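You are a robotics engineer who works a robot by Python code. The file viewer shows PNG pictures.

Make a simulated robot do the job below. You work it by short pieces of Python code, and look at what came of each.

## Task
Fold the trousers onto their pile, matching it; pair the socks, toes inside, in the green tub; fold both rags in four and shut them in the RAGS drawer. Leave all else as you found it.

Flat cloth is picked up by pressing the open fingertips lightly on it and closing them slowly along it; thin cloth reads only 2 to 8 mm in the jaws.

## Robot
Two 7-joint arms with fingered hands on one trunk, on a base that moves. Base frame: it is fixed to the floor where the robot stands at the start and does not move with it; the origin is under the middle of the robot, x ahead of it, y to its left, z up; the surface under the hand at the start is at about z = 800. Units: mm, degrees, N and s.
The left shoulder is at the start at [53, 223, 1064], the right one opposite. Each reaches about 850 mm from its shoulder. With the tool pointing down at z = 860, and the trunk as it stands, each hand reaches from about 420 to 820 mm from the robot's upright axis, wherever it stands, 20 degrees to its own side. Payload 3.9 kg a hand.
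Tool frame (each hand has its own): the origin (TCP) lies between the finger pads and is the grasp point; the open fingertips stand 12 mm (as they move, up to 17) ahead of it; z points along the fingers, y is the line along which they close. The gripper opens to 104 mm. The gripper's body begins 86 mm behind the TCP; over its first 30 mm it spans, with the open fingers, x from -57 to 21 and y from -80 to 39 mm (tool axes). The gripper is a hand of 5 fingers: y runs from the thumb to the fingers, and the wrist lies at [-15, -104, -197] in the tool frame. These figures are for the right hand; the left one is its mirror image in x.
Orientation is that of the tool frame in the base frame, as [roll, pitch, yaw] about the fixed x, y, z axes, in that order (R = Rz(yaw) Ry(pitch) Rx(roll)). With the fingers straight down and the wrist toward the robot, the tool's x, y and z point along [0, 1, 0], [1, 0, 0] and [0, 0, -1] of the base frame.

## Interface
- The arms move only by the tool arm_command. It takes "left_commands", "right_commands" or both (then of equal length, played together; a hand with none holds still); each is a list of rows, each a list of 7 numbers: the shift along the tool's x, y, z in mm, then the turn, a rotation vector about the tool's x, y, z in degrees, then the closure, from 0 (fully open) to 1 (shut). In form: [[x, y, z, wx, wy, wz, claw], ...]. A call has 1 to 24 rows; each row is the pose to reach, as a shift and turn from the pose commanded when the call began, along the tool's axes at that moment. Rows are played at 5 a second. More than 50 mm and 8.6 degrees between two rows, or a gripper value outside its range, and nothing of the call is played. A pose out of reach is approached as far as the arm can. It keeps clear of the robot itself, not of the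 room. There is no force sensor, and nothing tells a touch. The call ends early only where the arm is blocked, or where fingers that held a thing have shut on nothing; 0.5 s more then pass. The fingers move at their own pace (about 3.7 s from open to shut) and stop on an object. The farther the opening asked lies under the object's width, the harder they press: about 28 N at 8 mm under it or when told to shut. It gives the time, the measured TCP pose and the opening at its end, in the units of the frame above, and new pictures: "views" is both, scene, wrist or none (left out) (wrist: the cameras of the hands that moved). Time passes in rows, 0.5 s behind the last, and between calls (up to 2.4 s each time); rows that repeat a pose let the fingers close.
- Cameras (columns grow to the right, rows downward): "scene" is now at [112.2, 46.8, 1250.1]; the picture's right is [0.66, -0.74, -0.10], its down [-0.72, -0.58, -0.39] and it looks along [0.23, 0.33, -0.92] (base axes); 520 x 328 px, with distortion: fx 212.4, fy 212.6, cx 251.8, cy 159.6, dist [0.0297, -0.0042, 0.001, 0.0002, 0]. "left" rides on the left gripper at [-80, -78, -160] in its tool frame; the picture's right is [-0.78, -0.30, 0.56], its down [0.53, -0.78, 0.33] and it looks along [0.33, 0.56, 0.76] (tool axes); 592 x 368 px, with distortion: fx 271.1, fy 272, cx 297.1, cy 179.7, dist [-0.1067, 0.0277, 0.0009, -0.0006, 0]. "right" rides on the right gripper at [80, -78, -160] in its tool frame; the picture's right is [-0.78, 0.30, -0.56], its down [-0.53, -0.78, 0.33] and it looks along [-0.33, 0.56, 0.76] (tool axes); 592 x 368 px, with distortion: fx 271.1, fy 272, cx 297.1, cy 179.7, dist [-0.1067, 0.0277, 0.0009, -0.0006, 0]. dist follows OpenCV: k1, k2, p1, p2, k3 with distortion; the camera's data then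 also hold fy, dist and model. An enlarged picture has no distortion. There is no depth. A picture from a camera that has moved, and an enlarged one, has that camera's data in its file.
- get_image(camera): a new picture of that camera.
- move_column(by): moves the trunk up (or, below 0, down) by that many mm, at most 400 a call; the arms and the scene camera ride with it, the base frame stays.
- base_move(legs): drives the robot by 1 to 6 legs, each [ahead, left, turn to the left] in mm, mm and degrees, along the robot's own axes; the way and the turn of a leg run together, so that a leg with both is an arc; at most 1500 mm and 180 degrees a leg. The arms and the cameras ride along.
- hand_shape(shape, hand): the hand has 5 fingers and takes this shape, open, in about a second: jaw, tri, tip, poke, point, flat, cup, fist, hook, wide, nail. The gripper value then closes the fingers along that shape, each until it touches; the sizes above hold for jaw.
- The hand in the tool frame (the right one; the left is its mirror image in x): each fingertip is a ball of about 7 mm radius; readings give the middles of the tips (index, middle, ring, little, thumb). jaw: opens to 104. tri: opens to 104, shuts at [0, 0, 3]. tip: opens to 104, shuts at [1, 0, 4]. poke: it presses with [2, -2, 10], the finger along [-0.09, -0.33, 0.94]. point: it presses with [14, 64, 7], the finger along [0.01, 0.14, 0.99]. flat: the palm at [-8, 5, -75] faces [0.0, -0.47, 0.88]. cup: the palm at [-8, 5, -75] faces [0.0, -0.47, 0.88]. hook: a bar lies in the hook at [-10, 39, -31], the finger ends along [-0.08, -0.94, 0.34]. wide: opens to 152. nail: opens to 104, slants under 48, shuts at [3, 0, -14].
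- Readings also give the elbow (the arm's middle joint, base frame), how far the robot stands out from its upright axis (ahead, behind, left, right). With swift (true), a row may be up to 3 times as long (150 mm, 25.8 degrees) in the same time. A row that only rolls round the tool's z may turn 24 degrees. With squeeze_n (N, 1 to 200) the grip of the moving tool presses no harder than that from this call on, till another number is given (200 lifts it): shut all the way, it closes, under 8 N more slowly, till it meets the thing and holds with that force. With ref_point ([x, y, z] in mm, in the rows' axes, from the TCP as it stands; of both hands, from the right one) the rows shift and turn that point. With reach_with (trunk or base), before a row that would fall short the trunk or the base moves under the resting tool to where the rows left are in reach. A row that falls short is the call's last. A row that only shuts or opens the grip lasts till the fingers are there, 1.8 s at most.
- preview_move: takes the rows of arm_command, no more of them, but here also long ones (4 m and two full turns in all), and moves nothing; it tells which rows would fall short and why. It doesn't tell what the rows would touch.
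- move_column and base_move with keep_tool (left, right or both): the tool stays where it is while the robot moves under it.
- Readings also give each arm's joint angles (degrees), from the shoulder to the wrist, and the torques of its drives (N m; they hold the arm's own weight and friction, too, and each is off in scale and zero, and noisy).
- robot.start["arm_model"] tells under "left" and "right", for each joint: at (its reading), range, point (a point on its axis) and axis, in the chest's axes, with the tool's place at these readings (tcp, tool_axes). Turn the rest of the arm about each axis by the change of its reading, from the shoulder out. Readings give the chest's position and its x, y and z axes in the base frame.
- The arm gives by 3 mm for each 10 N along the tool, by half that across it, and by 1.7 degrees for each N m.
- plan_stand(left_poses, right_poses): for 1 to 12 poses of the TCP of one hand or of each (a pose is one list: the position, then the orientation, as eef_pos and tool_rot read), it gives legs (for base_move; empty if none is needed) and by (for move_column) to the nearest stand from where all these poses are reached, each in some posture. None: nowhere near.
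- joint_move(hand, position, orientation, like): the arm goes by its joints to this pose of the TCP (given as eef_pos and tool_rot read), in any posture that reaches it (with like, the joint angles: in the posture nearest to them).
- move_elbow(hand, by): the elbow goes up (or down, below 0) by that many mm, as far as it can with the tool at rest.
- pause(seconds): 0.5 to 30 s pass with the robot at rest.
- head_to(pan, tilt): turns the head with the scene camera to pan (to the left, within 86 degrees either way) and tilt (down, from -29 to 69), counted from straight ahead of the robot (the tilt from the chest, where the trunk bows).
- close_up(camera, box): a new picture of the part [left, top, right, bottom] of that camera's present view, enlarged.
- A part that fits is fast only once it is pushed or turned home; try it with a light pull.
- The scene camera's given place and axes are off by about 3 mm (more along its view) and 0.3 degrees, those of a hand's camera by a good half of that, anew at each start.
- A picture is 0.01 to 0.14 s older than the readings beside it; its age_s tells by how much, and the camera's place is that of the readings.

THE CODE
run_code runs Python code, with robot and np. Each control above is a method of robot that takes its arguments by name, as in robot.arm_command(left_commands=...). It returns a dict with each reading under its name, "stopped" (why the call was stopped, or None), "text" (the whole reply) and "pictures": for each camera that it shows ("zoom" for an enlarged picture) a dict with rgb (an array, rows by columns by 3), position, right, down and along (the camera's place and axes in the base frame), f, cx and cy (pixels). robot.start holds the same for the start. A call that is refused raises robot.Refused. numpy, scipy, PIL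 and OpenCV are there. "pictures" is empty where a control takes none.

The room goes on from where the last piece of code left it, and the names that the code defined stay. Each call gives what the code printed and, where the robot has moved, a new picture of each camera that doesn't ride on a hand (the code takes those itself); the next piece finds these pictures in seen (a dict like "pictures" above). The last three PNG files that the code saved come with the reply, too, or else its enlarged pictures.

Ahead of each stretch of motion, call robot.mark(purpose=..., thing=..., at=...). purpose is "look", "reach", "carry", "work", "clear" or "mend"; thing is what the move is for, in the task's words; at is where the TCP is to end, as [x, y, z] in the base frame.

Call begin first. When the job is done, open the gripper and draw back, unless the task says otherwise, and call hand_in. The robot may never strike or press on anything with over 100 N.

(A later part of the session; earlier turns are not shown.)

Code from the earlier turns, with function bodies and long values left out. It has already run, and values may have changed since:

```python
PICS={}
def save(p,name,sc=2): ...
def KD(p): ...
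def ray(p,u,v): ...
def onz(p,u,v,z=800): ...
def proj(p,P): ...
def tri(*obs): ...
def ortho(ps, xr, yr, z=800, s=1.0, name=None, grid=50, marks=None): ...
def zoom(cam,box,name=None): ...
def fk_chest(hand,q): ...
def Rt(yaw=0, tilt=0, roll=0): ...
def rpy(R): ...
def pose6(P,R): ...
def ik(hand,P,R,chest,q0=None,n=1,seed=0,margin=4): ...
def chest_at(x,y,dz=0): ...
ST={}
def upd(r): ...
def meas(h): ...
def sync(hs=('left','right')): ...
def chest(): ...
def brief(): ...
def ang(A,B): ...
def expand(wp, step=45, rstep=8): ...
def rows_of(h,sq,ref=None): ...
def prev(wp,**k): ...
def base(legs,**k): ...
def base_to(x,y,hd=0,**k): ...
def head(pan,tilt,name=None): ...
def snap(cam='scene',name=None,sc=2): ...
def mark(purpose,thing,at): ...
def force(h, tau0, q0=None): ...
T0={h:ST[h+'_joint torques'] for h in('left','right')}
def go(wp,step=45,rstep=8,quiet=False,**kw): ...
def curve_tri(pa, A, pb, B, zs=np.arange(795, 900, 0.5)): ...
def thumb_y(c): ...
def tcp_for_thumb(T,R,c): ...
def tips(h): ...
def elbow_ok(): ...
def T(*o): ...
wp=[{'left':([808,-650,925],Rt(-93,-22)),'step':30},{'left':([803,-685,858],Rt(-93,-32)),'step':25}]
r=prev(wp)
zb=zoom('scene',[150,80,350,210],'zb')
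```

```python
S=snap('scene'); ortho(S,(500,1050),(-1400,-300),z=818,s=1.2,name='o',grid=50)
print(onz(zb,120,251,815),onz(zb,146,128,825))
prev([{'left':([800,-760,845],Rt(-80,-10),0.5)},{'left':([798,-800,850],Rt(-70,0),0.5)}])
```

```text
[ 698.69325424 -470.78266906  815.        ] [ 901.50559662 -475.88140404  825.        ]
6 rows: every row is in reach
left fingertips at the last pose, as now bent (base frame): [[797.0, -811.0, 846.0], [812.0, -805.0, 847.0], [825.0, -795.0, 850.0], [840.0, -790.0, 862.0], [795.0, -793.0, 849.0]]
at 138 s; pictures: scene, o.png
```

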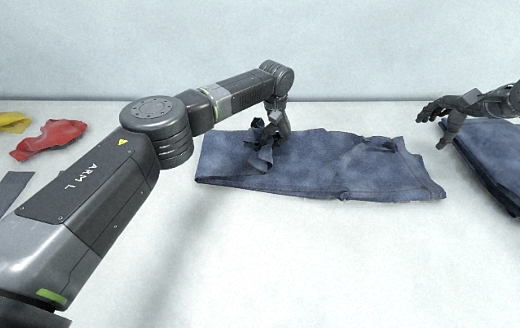

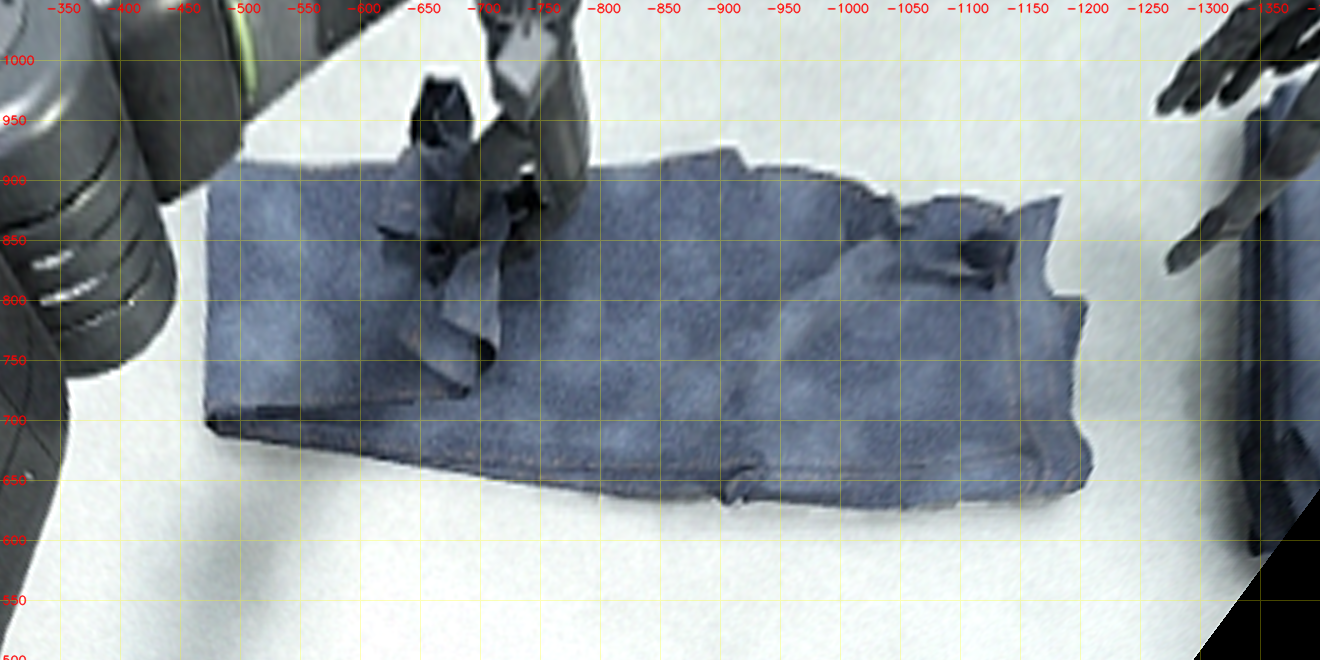

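```python
Rr_=Rt(-90,-8)
wp=[{'left':(tcp_for_thumb([802,-670,852],Rr_,0.4),Rr_,0.4),'n':4},{'left':(None,None,0.4)}]
r=prev(wp)
if 'every row' in r['text']: go(wp)
snap('left','l'); zb=zoom('scene',[190,90,330,190],'zb')
```

```text
5 rows: every row is in reach
left fingertips at the last pose, as now bent (base frame): [[797.0, -719.0, 844.0], [813.0, -718.0, 845.0], [829.0, -713.0, 849.0], [845.0, -716.0, 861.0], [801.0, -701.0, 850.0]]
t 140.1 stopped None base [258.2, -650.8, 0.5] chest [240.9, -652.1, 1173.1]
  left [801.6, -707.4, 849.5] [-172.0, -0.1, -0.1] w 62.3 cmd [ 802.  -709.2  849.5] 0.4 q [77, 4, -82, 52, 95, -65, -49] elb [595.0, -422.0, 1088.0]
  right [767.0, -1127.5, 950.1] [-179.9, -0.1, 90.2] w 83.6 cmd [  766.7 -1128.5   949.5] 0.2 q [32, 62, -10, 92, 61, -75, 7] elb [377.0, -1160.0, 1047.0]
at 140 s; pictures: scene, l.png, zb.png
```

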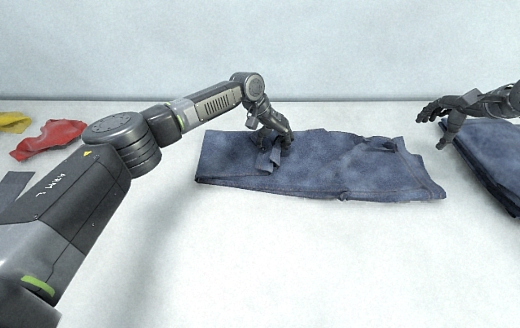

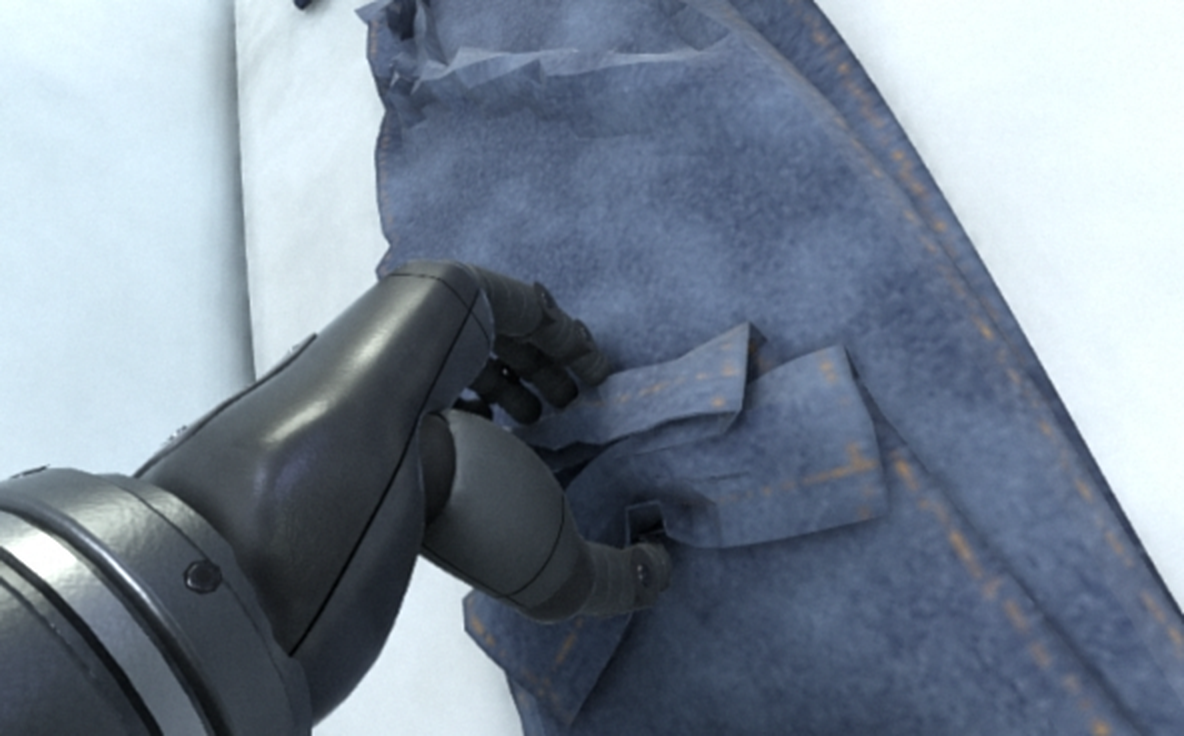

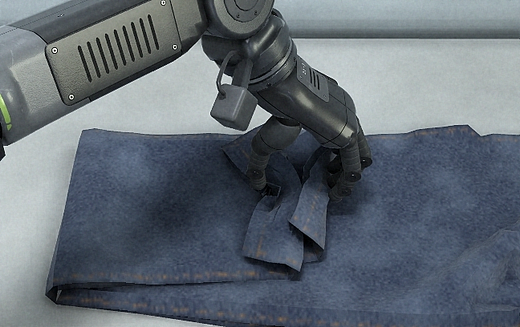

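```python
R1=Rt(-90,8);R2=Rt(-88,22)
wp=[{'left':(tcp_for_thumb([802,-700,850],R1,0.4),R1,0.4),'n':3},{'left':(tcp_for_thumb([801,-775,852],R2,0.4),R2,0.4),'n':5},{'left':(tcp_for_thumb([798,-795,875],R2,0.4),),'n':1}]
r=prev(wp)
if 'every row' in r['text']: go(wp)
snap('left','l'); zb=zoom('scene',[190,90,370,210],'zb')
```

```text
9 rows: every row is in reach
left fingertips at the last pose, as now bent (base frame): [[794.0, -865.0, 904.0], [811.0, -865.0, 904.0], [827.0, -864.0, 908.0], [843.0, -860.0, 920.0], [798.0, -793.0, 875.0]]
t 142.6 stopped None base [258.2, -650.8, 0.5] chest [240.6, -652.6, 1173.2]
  left [798.6, -828.8, 892.6] [158.1, 0.0, 2.1] w 62.3 cmd [ 799.2 -830.2  892.5] 0.4 q [70, -1, -70, 48, 109, -50, -62] elb [582.0, -451.0, 1053.0]
  right [766.8, -1127.6, 949.8] [-179.9, -0.1, 90.2] w 83.6 cmd [  766.7 -1128.5   949.5] 0.2 q [32, 62, -10, 92, 60, -75, 7] elb [377.0, -1160.0, 1047.0]
at 143 s; pictures: scene, l.png, zb.png
```

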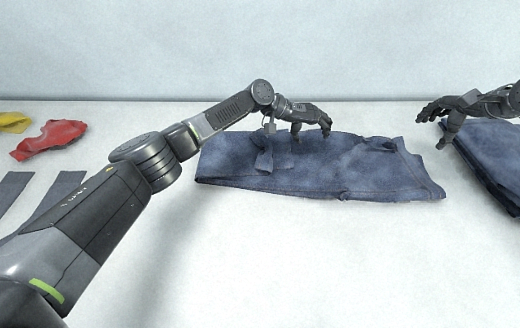

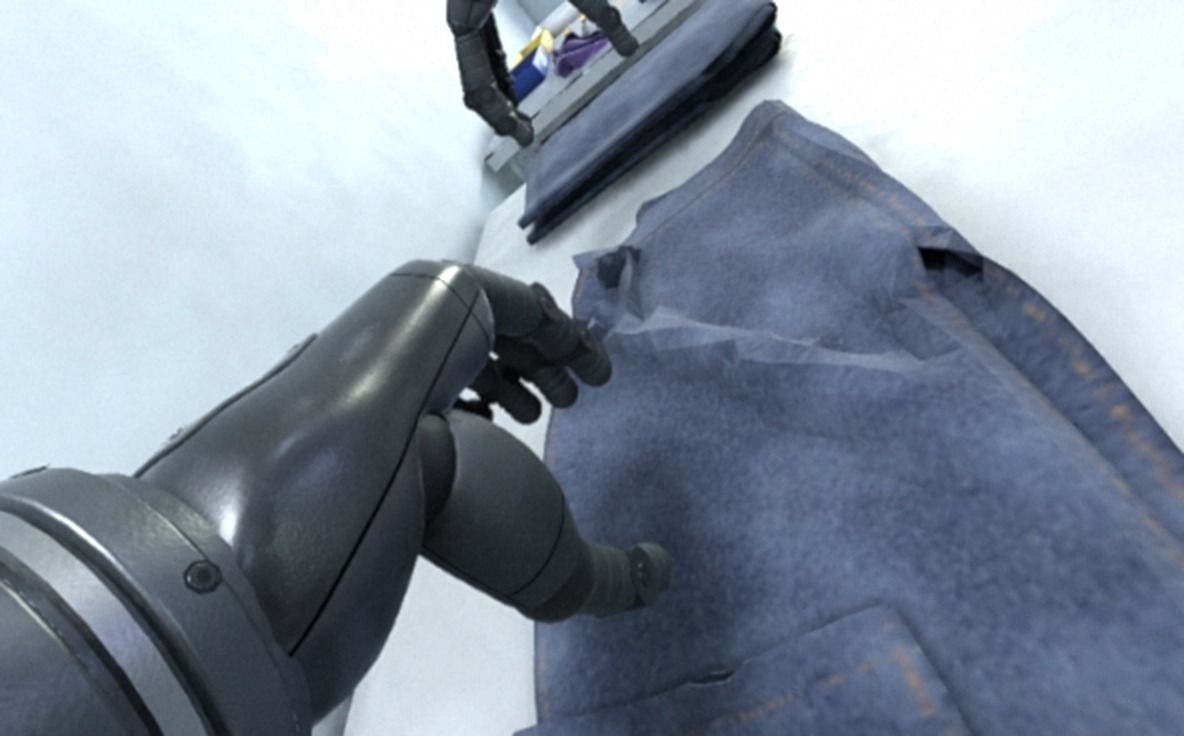

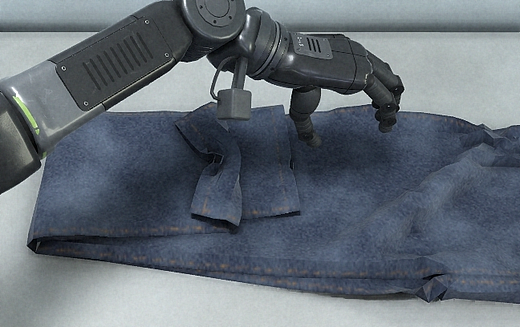

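```python
zb=zoom('scene',[235,115,305,185],'zb')
R1=Rt(-88,25)
mark('mend','trousers, turned-back top hem',tcp_for_thumb([770,-620,840],R1,0.4))
wp=[{'left':(tcp_for_thumb([785,-690,900],R1,0.4),R1,0.4)},{'left':(tcp_for_thumb([775,-615,880],R1,0.4),)},{'left':(tcp_for_thumb([772,-605,852],R1,0.4),),'n':2}]
r=prev(wp)
if 'every row' in r['text']: go(wp)
snap('left','l'); zc=zoom('scene',[225,115,305,185],'zc')
```

```text
7 rows: every row is in reach
left fingertips at the last pose, as now bent (base frame): [[768.0, -674.0, 884.0], [785.0, -673.0, 884.0], [801.0, -672.0, 888.0], [817.0, -668.0, 900.0], [772.0, -603.0, 852.0]]
t 144.5 stopped None base [258.2, -650.8, 0.5] chest [240.5, -651.0, 1173.0]
  left [772.5, -637.0, 871.5] [154.8, 0.0, 2.2] w 62.3 cmd [ 773.2 -639.2  871.3] 0.4 q [59, 28, -63, 73, 115, -55, -69] elb [530.0, -285.0, 1017.0]
  right [766.9, -1127.2, 950.2] [-179.9, -0.1, 90.2] w 83.6 cmd [  766.7 -1128.5   949.5] 0.2 q [32, 62, -10, 92, 61, -75, 7] elb [377.0, -1160.0, 1047.0]
at 145 s; pictures: scene, zb.png, l.png, zc.png
```

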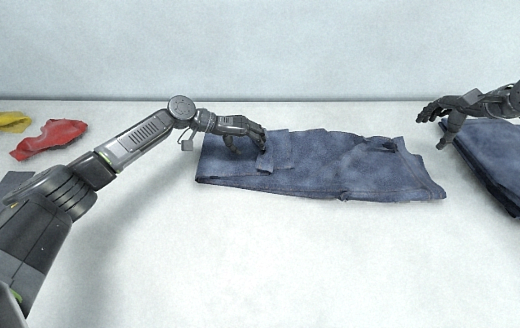

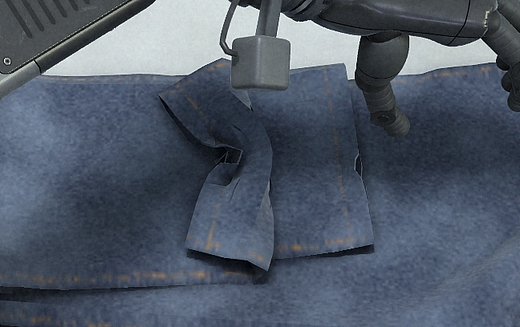

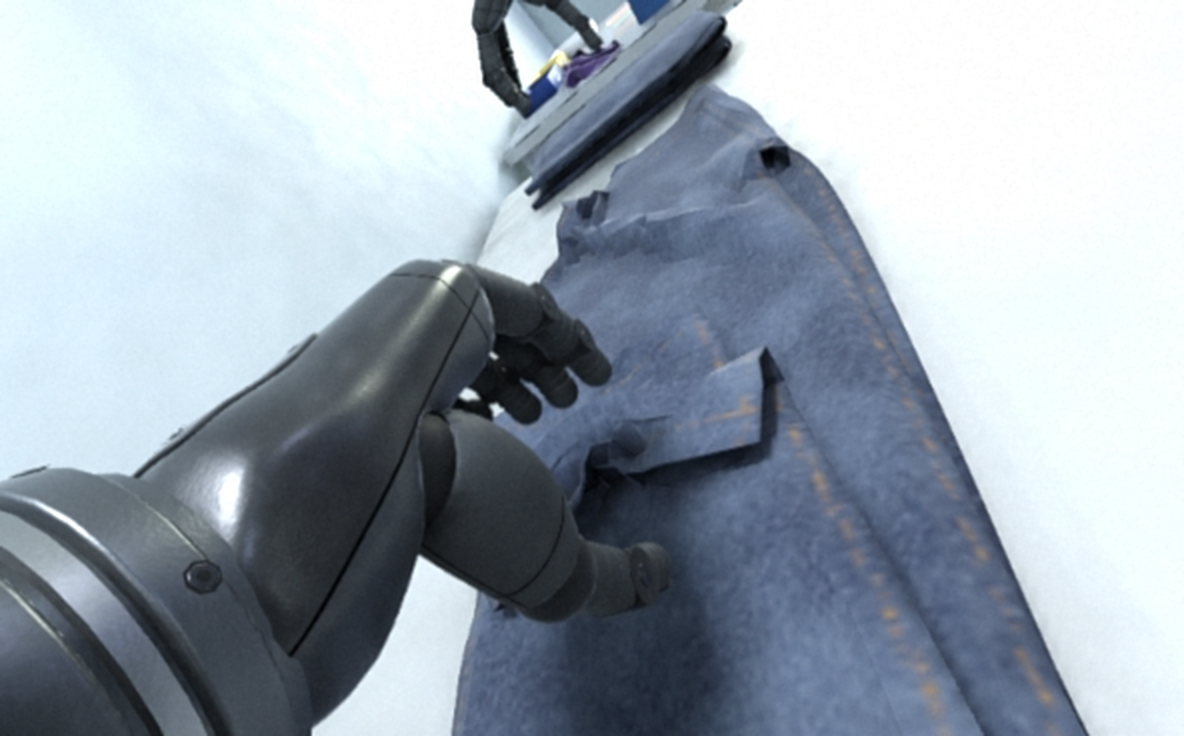

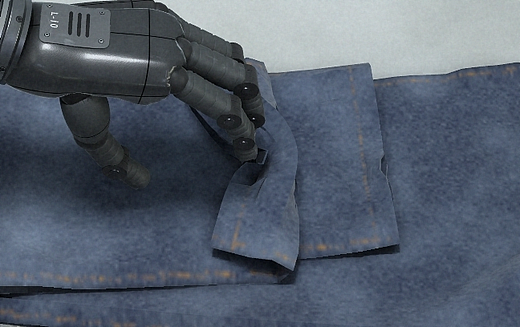

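```python
zl=zoom('left',[270,160,410,270],'zl'); L=PICS['l']
print('corner',T((zb,187,248),(L,380,220.5)),'crease corner',T((zb,269,271),(L,382.5,174)))
print(curve_tri(L,[(360,225),(340,231),(318,236),(303,233),(294,232)],zb,[(187,248),(192,215),(203,185),(212,168),(225,152)]))
print('side edge',curve_tri(L,[(410,215),(440,280),(465,335)],zb,[(0,285),(120,285),(250,280)]))
```

```text
corner ([732.6, -655.8, 827.1], [2.4, 2.4]) crease corner ([716.8, -710.6, 823.2], [2.4, 2.4])
[[ 7.469e+02 -6.583e+02  8.285e+02  2.000e-01]
 [ 7.648e+02 -6.610e+02  8.305e+02  3.000e-01]
 [ 7.869e+02 -6.680e+02  8.310e+02  2.000e-01]
 [ 7.995e+02 -6.751e+02  8.365e+02  2.000e-01]
 [ 8.099e+02 -6.822e+02  8.370e+02  2.000e-01]]
side edge [[ 7.080e+02 -6.459e+02  8.255e+02  2.000e-01]
 [ 7.085e+02 -5.920e+02  8.230e+02  6.000e-01]
 [ 7.084e+02 -5.599e+02  8.225e+02  6.000e-01]]
at 145 s; pictures: zl.png
```

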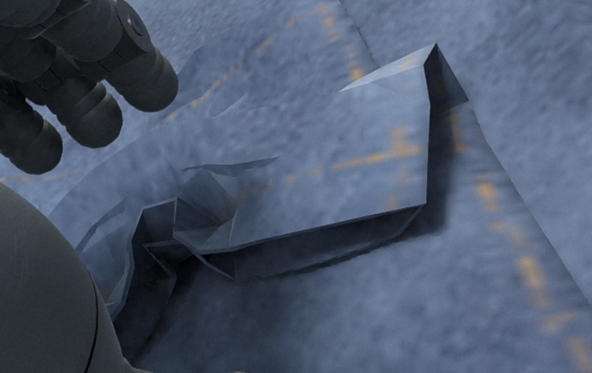

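```python
R1=Rt(-88,30)
wp=[{'left':(tcp_for_thumb([800,-645,829],R1,0.4),R1,0.4),'n':3},{'left':(tcp_for_thumb([803,-690,827],R1,0.4),),'n':3},{'left':(tcp_for_thumb([803,-725,834],R1,0.4),),'n':3}]
r=prev(wp)
if 'every row' in r['text']: go(wp)
zl=zoom('left',[240,160,460,330],'zl'); zc=zoom('scene',[215,105,325,185],'zc')
```

```text
9 rows: every row is in reach
left fingertips at the last pose, as now bent (base frame): [[799.0, -791.0, 872.0], [816.0, -790.0, 872.0], [832.0, -789.0, 876.0], [848.0, -784.0, 888.0], [803.0, -724.0, 834.0]]
t 146.8 stopped None base [258.2, -650.8, 0.5] chest [240.8, -652.0, 1172.8]
  left [803.5, -755.6, 856.5] [150.1, 0.2, 2.0] w 62.3 cmd [ 804.1 -757.4  856.2] 0.4 q [61, 8, -62, 52, 116, -53, -77] elb [560.0, -396.0, 1008.0]
  right [767.0, -1127.5, 950.1] [-179.9, -0.1, 90.2] w 83.6 cmd [  766.7 -1128.5   949.5] 0.2 q [32, 62, -10, 92, 61, -75, 7] elb [377.0, -1160.0, 1047.0]
at 147 s; pictures: scene, zl.png, zc.png
```

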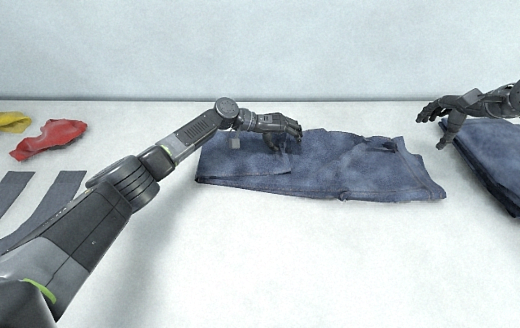

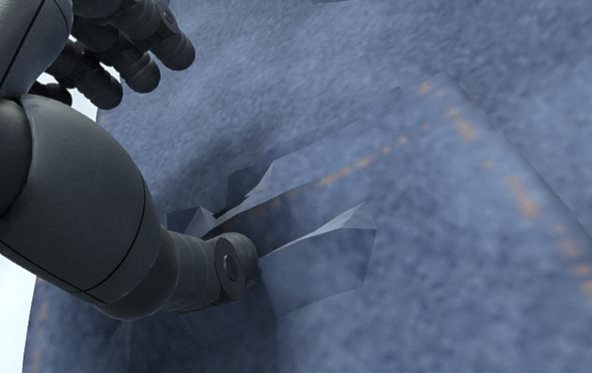

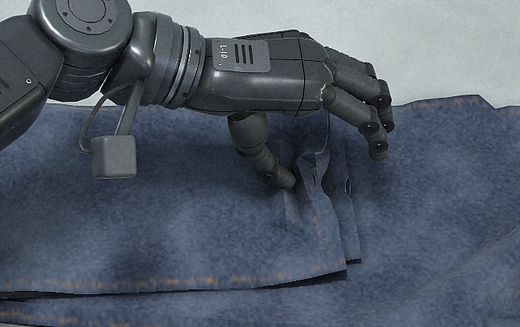

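```python
mark('clear','trousers',[660,-200,980])
wp=[{'left':(tcp_for_thumb([803,-750,838],R1,0.4),),'n':2},{'left':([795,-770,915],Rt(-80,22),0.3)},{'left':([660,-200,980],Rt(0,10),0.0)}]
r=prev(wp)
if 'every row' in r['text']: go(wp)
S=snap('scene'); ortho(S,(500,1050),(-1400,-300),z=818,s=1.2,name='o',grid=50)
ch=chest()
for by in(-430,-480,-520):
    c2=(ch[0]+np.array([0,by+651,0]),ch[1])
    e,q=ik('right',[790,-495,825],Rt(90,-25),c2,q0=ST['right_joint angles']); print(by,round(e),q.round())
```

```text
18 rows: every row is in reach
left fingertips at the last pose, as now bent (base frame): [[698.0, -204.0, 982.0], [698.0, -187.0, 982.0], [698.0, -171.0, 986.0], [698.0, -155.0, 998.0], [622.0, -198.0, 970.0]]
t 151.9 stopped None base [258.2, -650.8, 0.5] chest [239.0, -649.4, 1172.5]
  left [659.6, -198.3, 979.3] [170.1, 0.1, 89.9] w 96.2 cmd [ 660. -200.  980.] 0.0 q [74, 102, -77, 121, 68, -40, 31] elb [233.0, -102.0, 1190.0]
  right [765.8, -1126.4, 951.2] [180.0, 0.0, 90.2] w 83.6 cmd [  766.7 -1128.5   949.5] 0.2 q [32, 62, -10, 92, 61, -75, 7] elb [377.0, -1160.0, 1046.0]
-430 0 [ 67.  13. -67.  62.  69. -85. -46.]
-480 0 [ 71.   6. -72.  56.  72. -81. -43.]
-520 0 [ 71.  -1. -71.  49.  70. -81. -44.]
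at 153 s; pictures: scene, o.png
```

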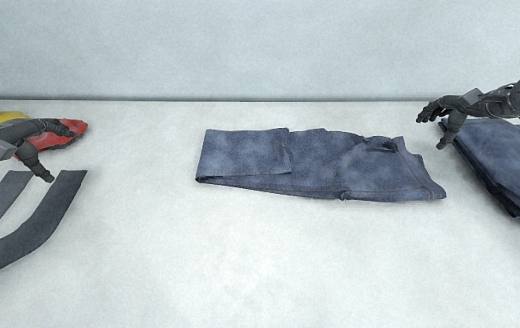

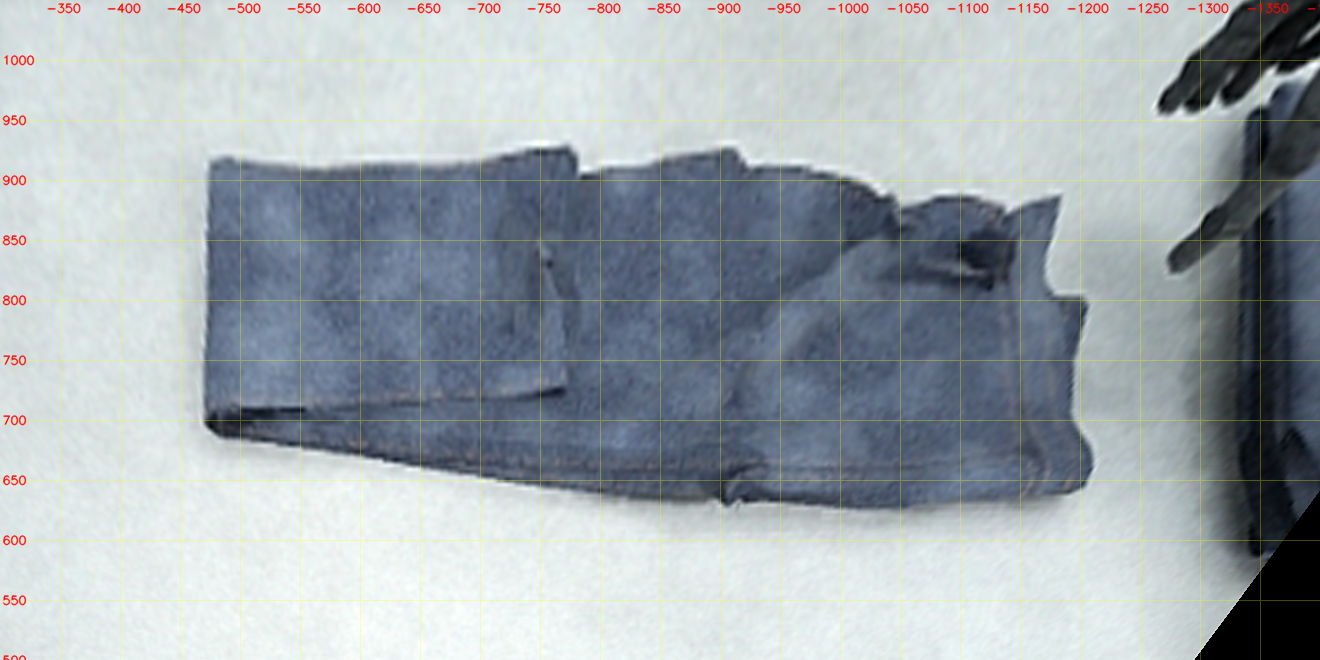

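```python
def finger_y(c): return 7+52*(1-c)
def tcp_for_finger(F,R,c): return np.array(F,float)-R@np.array([0,finger_y(c),4])
RR=Rt(88,-25)
mark('reach','trousers, the cross fold',tcp_for_finger([790,-458,808],RR,.35))
base([[0,135,0]])
wp=[{'right':([790,-600,925],Rt(70,-15),0.3)},{'right':(tcp_for_finger([790,-452,850],RR,.35),RR,0.35)},{'right':(tcp_for_finger([790,-454,812],RR,.35),),'n':3}]
r=prev(wp)
if 'every row' in r['text']: go(wp)
T0['right']=ST['right_joint torques']; print(tips('right'))
snap('right','r'); zc=zoom('scene',[200,105,320,195],'zc')
```

```text
t 155.1 stopped None base [256.7, -511.9, 0.4] chest [238.1, -513.2, 1172.5]
  left [658.8, -62.1, 978.9] [170.1, 0.1, 89.9] w 96.2 cmd [658.8 -62.1 978.9] 0.0 q [74, 102, -77, 121, 68, -40, 31] elb [232.0, 34.0, 1190.0]
  right [764.9, -990.2, 951.8] [180.0, 0.0, 90.2] w 83.6 cmd [ 764.9 -990.2  951.8] 0.2 q [32, 62, -10, 92, 61, -75, 7] elb [376.0, -1025.0, 1046.0]
15 rows: every row is in reach
right fingertips at the last pose, as now bent (base frame): [[786.0, -448.0, 808.0], [803.0, -447.0, 808.0], [820.0, -446.0, 811.0], [835.0, -441.0, 825.0], [789.0, -536.0, 851.0]]
t 160.2 stopped None base [256.7, -512.0, 0.4] chest [239.3, -511.6, 1171.8]
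  left [659.7, -62.1, 978.6] [170.1, 0.1, 89.9] w 96.2 cmd [658.8 -62.1 978.9] 0.0 q [74, 102, -77, 121, 68, -41, 31] elb [232.0, 34.0, 1190.0]
  right [790.5, -489.7, 831.9] [-154.8, -0.2, 177.9] w 68.2 cmd [ 788.8 -489.3  832.9] 0.35 q [69, -1, -64, 51, 63, -85, -42] elb [583.0, -709.0, 1048.0]
[[ 786.1 -453.9  811.2]
 [ 803.  -454.7  811.2]
 [ 819.2 -452.4  813.7]
 [ 833.9 -447.4  825.1]
 [ 789.1 -528.2  846.3]]
at 162 s; pictures: scene, r.png, zc.png
```

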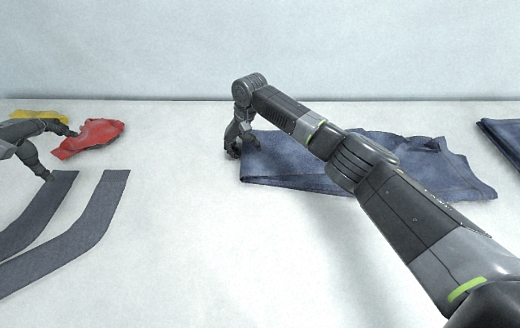

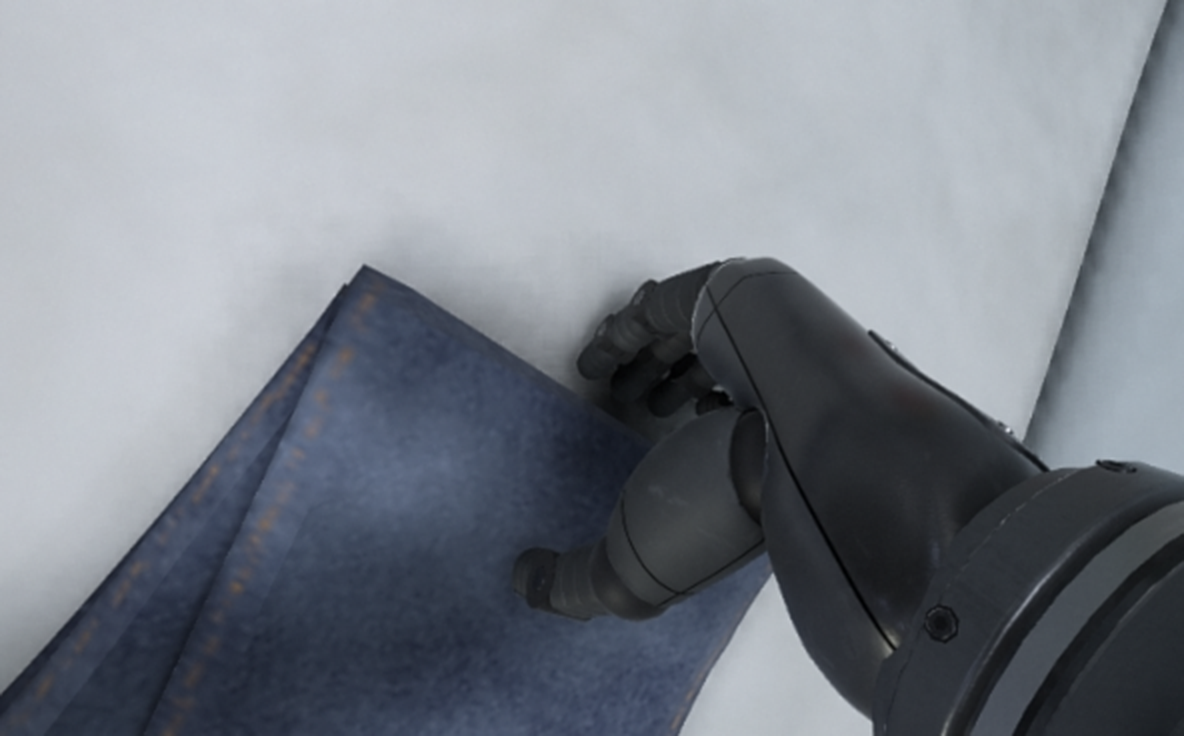

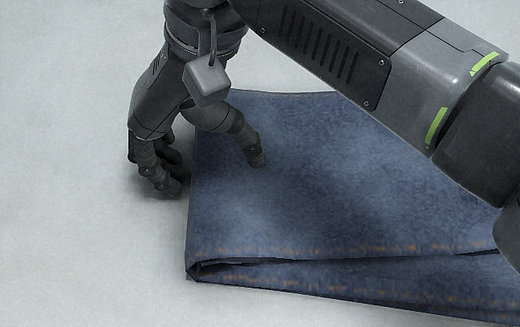

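```python
wp=[{'right':(tcp_for_finger([790,-460,808],RR,.35),)},{'right':(tcp_for_finger([790,-473,807.5],RR,.35),),'n':2},
    {'right':(tcp_for_finger([790,-490,808],RR,.92),None,1.0),'n':13},{'right':(None,None,1.0)}]
go(wp,squeeze_n=25)
print(force('right',T0['right']).round(1),tips('right'))
zr=zoom('right',[160,110,400,330],'zr'); zc=zoom('scene',[200,105,320,195],'zc')
```

```text
t 167.8 stopped None base [256.7, -512.0, 0.4] chest [238.3, -511.7, 1171.8]
  left [659.0, -62.3, 978.9] [170.1, 0.1, 89.9] w 96.2 cmd [658.8 -62.1 978.9] 0.0 q [74, 102, -77, 121, 68, -41, 31] elb [233.0, 34.0, 1190.0]
  right [791.2, -497.8, 819.0] [-154.7, 0.0, 178.1] w 14.3 cmd [ 789.7 -498.4  816.3] 1.0 q [68, -1, -64, 50, 63, -84, -43] elb [580.0, -713.0, 1041.0]
[ 0.1 -0.5  9.2] [[ 786.2 -486.2  810.4]
 [ 803.4 -487.2  810.5]
 [ 819.  -490.8  814.3]
 [ 833.7 -484.2  824.8]
 [ 788.8 -503.   821.2]]
at 170 s; pictures: scene, zr.png, zc.png
```

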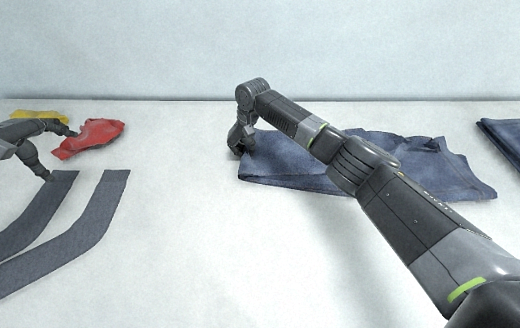

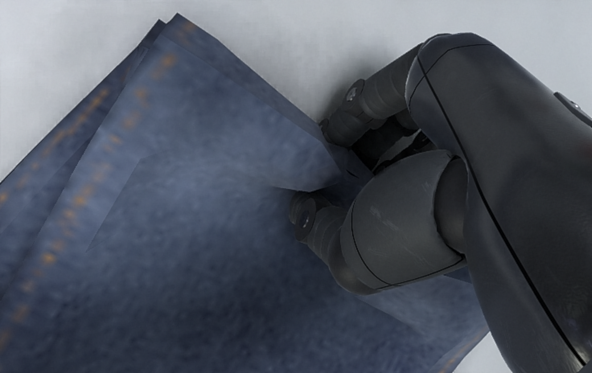

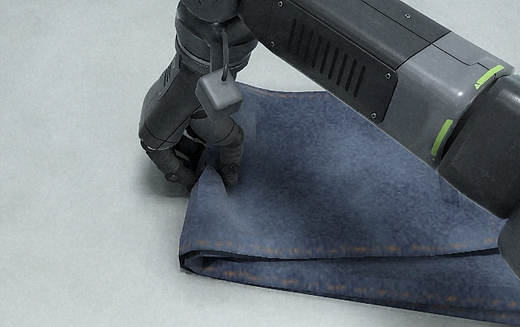

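```python
mark('carry','trousers',[600,-1000,1540])
wp=[{'right':([790,-500,850],Rt(88,-22)),'step':15},{'right':([785,-545,990],Rt(88,-5)),'step':30}]
r=prev(wp)
if 'every row' in r['text']: go(wp)
print(force('right',T0['right']).round(1))
snap('right','r'); zc=zoom('scene',[190,50,400,210],'zc')
```

```text
8 rows: every row is in reach
right fingertips at the last pose, as now bent (base frame): [[783.0, -532.0, 984.0], [798.0, -533.0, 984.0], [814.0, -538.0, 987.0], [829.0, -536.0, 1000.0], [785.0, -551.0, 990.0]]
t 172.5 stopped None base [256.7, -512.0, 0.4] chest [239.3, -512.8, 1172.6]
  left [659.8, -62.3, 978.5] [170.1, 0.1, 89.9] w 96.2 cmd [658.8 -62.1 978.9] 0.0 q [74, 102, -77, 121, 68, -40, 31] elb [232.0, 34.0, 1190.0]
  right [786.8, -545.5, 989.4] [-175.1, -0.2, 178.1] w 6.6 cmd [ 785. -545.  990.] 1.0 q [71, 15, -47, 73, 79, -93, -40] elb [584.0, -808.0, 1070.0]
[ 0.4  2.3 -3.5]
at 175 s; pictures: scene, r.png, zc.png
```

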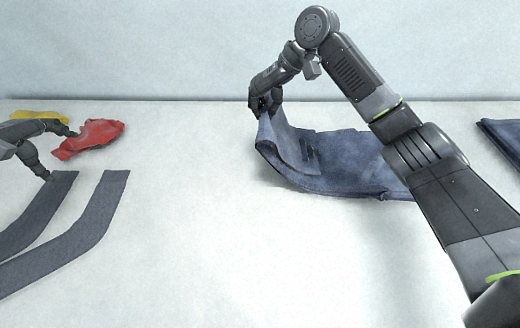

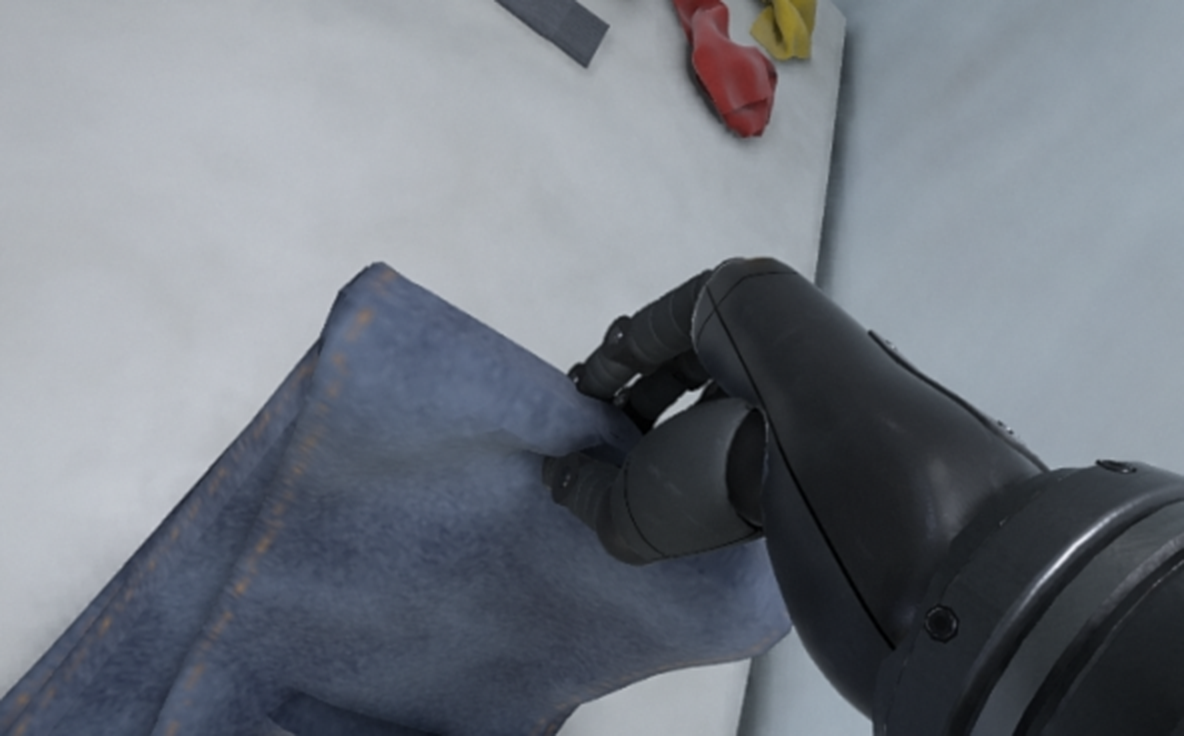

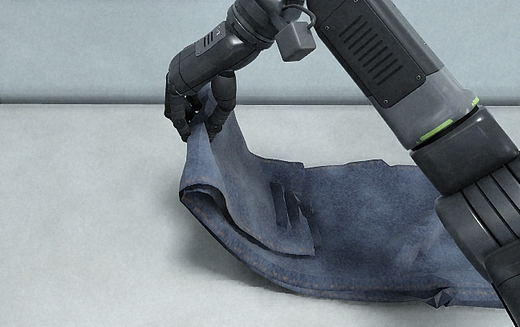

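```python
wp=[{'right':([770,-600,1150],Rt(85,12))},{'right':([740,-690,1340],Rt(70,35))},{'right':([715,-760,1480],Rt(50,52))},{'right':([705,-770,1570],Rt(25,62))},{'right':([705,-735,1570],Rt(0,62))}]
r=prev(wp)
q=ST['right_joint angles']
for w in wp:
    e,q=ik('right',w['right'][0],w['right'][1],chest(),q0=q); print(round(e),q.round())
```

```text
21 rows: every row is in reach
right fingertips at the last pose, as now bent (base frame): [[717.0, -727.0, 1578.0], [716.0, -748.0, 1577.0], [710.0, -764.0, 1573.0], [699.0, -778.0, 1580.0], [705.0, -732.0, 1563.0]]
0 [ 78.  23. -32.  78.  93. -97. -33.]
0 [ 88.  33. -16.  80. 101. -93. -18.]
0 [ 99.  39. -11.  81.  90. -84.  -4.]
0 [111.  38. -19.  88.  63. -81.  14.]
0 [119.  32. -34.  97.  36. -94.  32.]
at 177 s; pictures: scene
```

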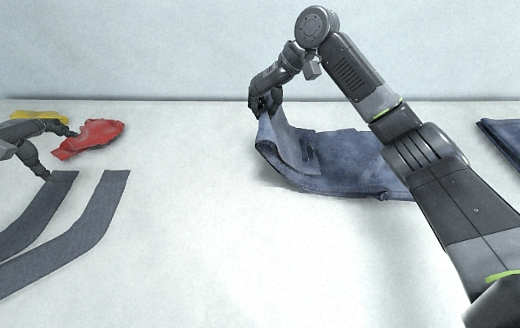

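```python
ok=go(wp[:2],step=35)
zc=snap('scene','s')
print(ST['right_width'])
```

```text
t 181.7 stopped None base [256.7, -512.0, 0.4] chest [239.3, -513.9, 1171.7]
  left [659.7, -62.7, 978.8] [170.1, 0.1, 89.9] w 96.2 cmd [658.8 -62.1 978.9] 0.0 q [74, 102, -77, 121, 68, -40, 30] elb [232.0, 33.0, 1190.0]
  right [742.1, -690.8, 1339.5] [145.3, 0.1, 160.1] w 4.9 cmd [ 740. -690. 1340.] 1.0 q [88, 33, -16, 79, 100, -94, -18] elb [559.9, -908.0, 1170.0]
4.9
at 183 s; pictures: scene, s.png
```

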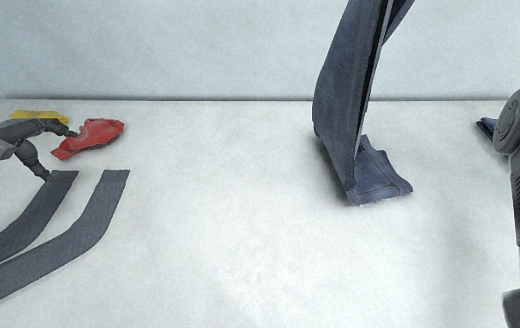

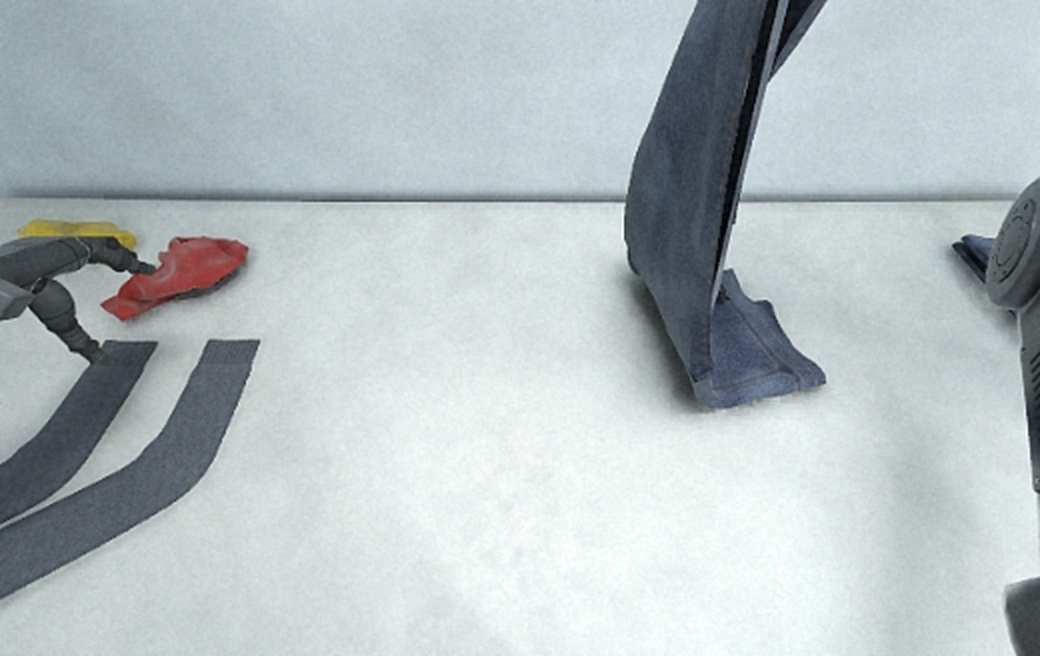

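```python
snap('right','r'); print(ST['right_fingertips'])
```

```text
[[9.4, 11.6, 4.9], [-12.1, 11.9, 4.9], [-28.1, 5.4, 1.1], [-41.8, 6.5, -11.9], [2.9, -5.8, 1.1]]
at 185 s; pictures: r.png
```

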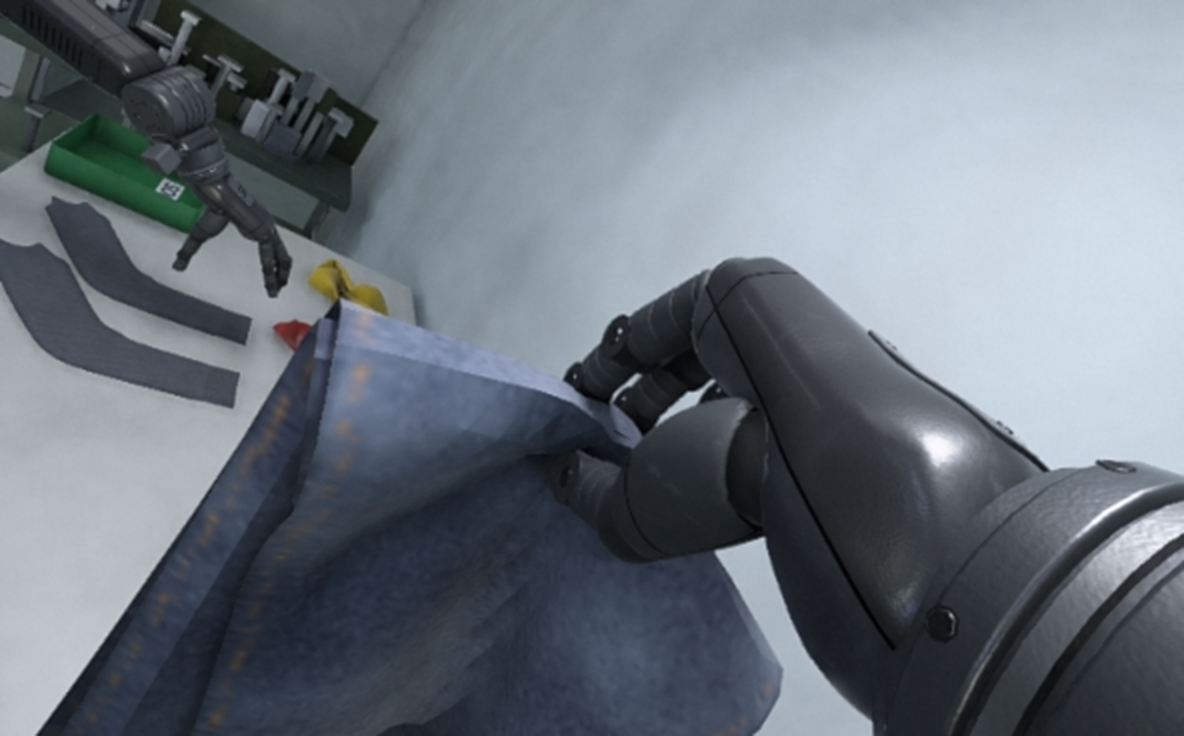

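```python
mark('carry','trousers',[260,-1480,1570])
ok=go(wp[2:],step=35,rstep=6)
snap('scene','s');snap('right','r'); print(ST['right_width'])
```

```text
t 188.8 stopped None base [256.7, -512.0, 0.4] chest [239.0, -513.7, 1171.7]
  left [659.5, -62.7, 978.8] [170.1, 0.1, 89.9] w 96.2 cmd [658.8 -62.1 978.9] 0.0 q [74, 102, -77, 121, 68, -40, 30] elb [232.0, 34.0, 1190.0]
  right [706.7, -735.7, 1569.7] [118.1, 0.0, 89.8] w 3.5 cmd [ 705. -735. 1570.] 1.0 q [120, 34, -36, 97, 38, -93, 34] elb [520.0, -908.0, 1315.0]
3.5
at 191 s; pictures: scene, s.png, r.png
```

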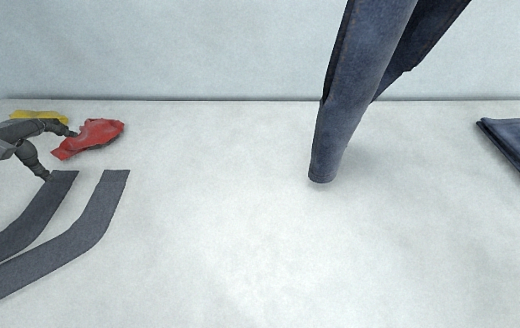

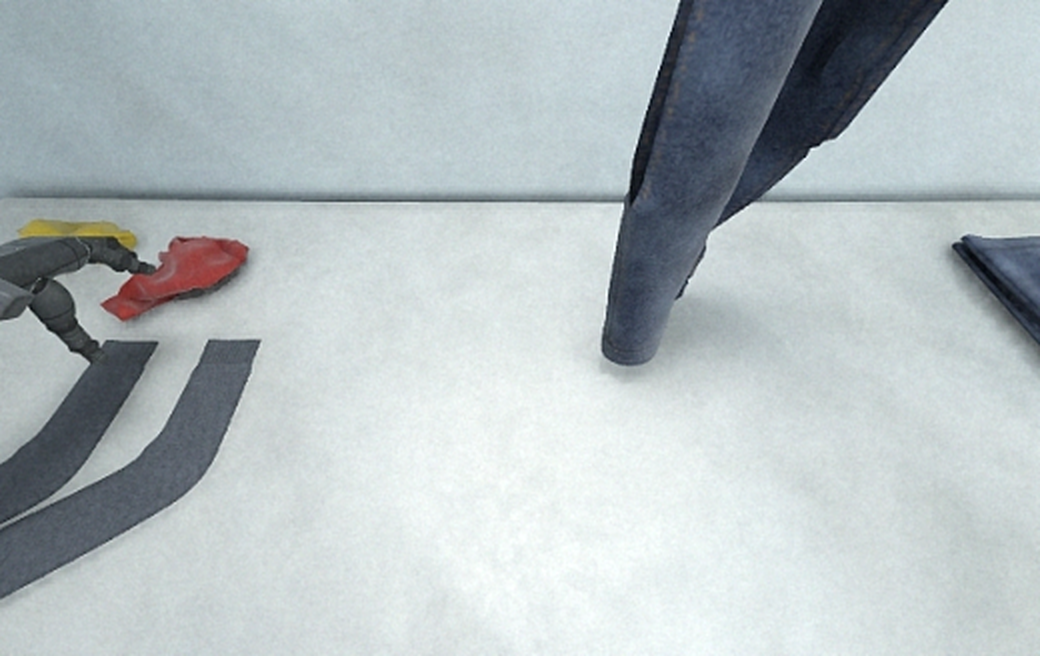

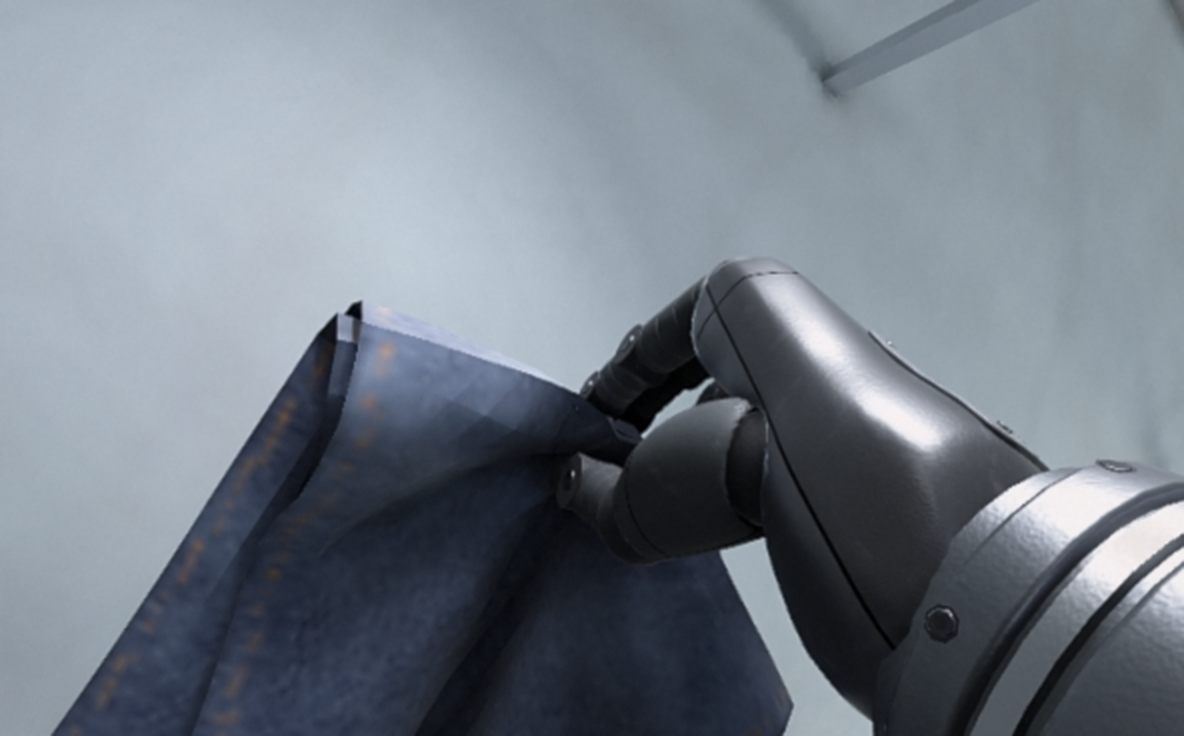

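```python
r=base([[-290,-380,0],[-10,-365,0]])
snap('right','r');snap('left','l'); snap('scene','s'); print(ST['right_fingertips'])
```

```text
t 199.3 stopped None base [-37.8, -1256.7, 0.8] chest [-53.1, -1260.6, 1171.7]
  left [364.9, -807.5, 979.4] [170.1, 0.0, 90.2] w 96.2 cmd [ 364.9 -807.5  979.4] 0.0 q [74, 102, -77, 121, 68, -40, 31] elb [-63.0, -713.0, 1190.0]
  right [415.5, -1480.4, 1569.5] [118.0, -0.1, 90.2] w 3.5 cmd [  415.5 -1480.4  1569.5] 1.0 q [120, 34, -36, 97, 38, -92, 34] elb [230.0, -1653.0, 1314.0]
[[3.4, 13.4, 5.0], [-11.2, 12.0, 4.0], [-26.8, 3.3, 1.0], [-42.1, 5.6, -12.9], [0.8, -5.8, 1.1]]
at 203 s; pictures: scene, r.png, l.png, s.png
```

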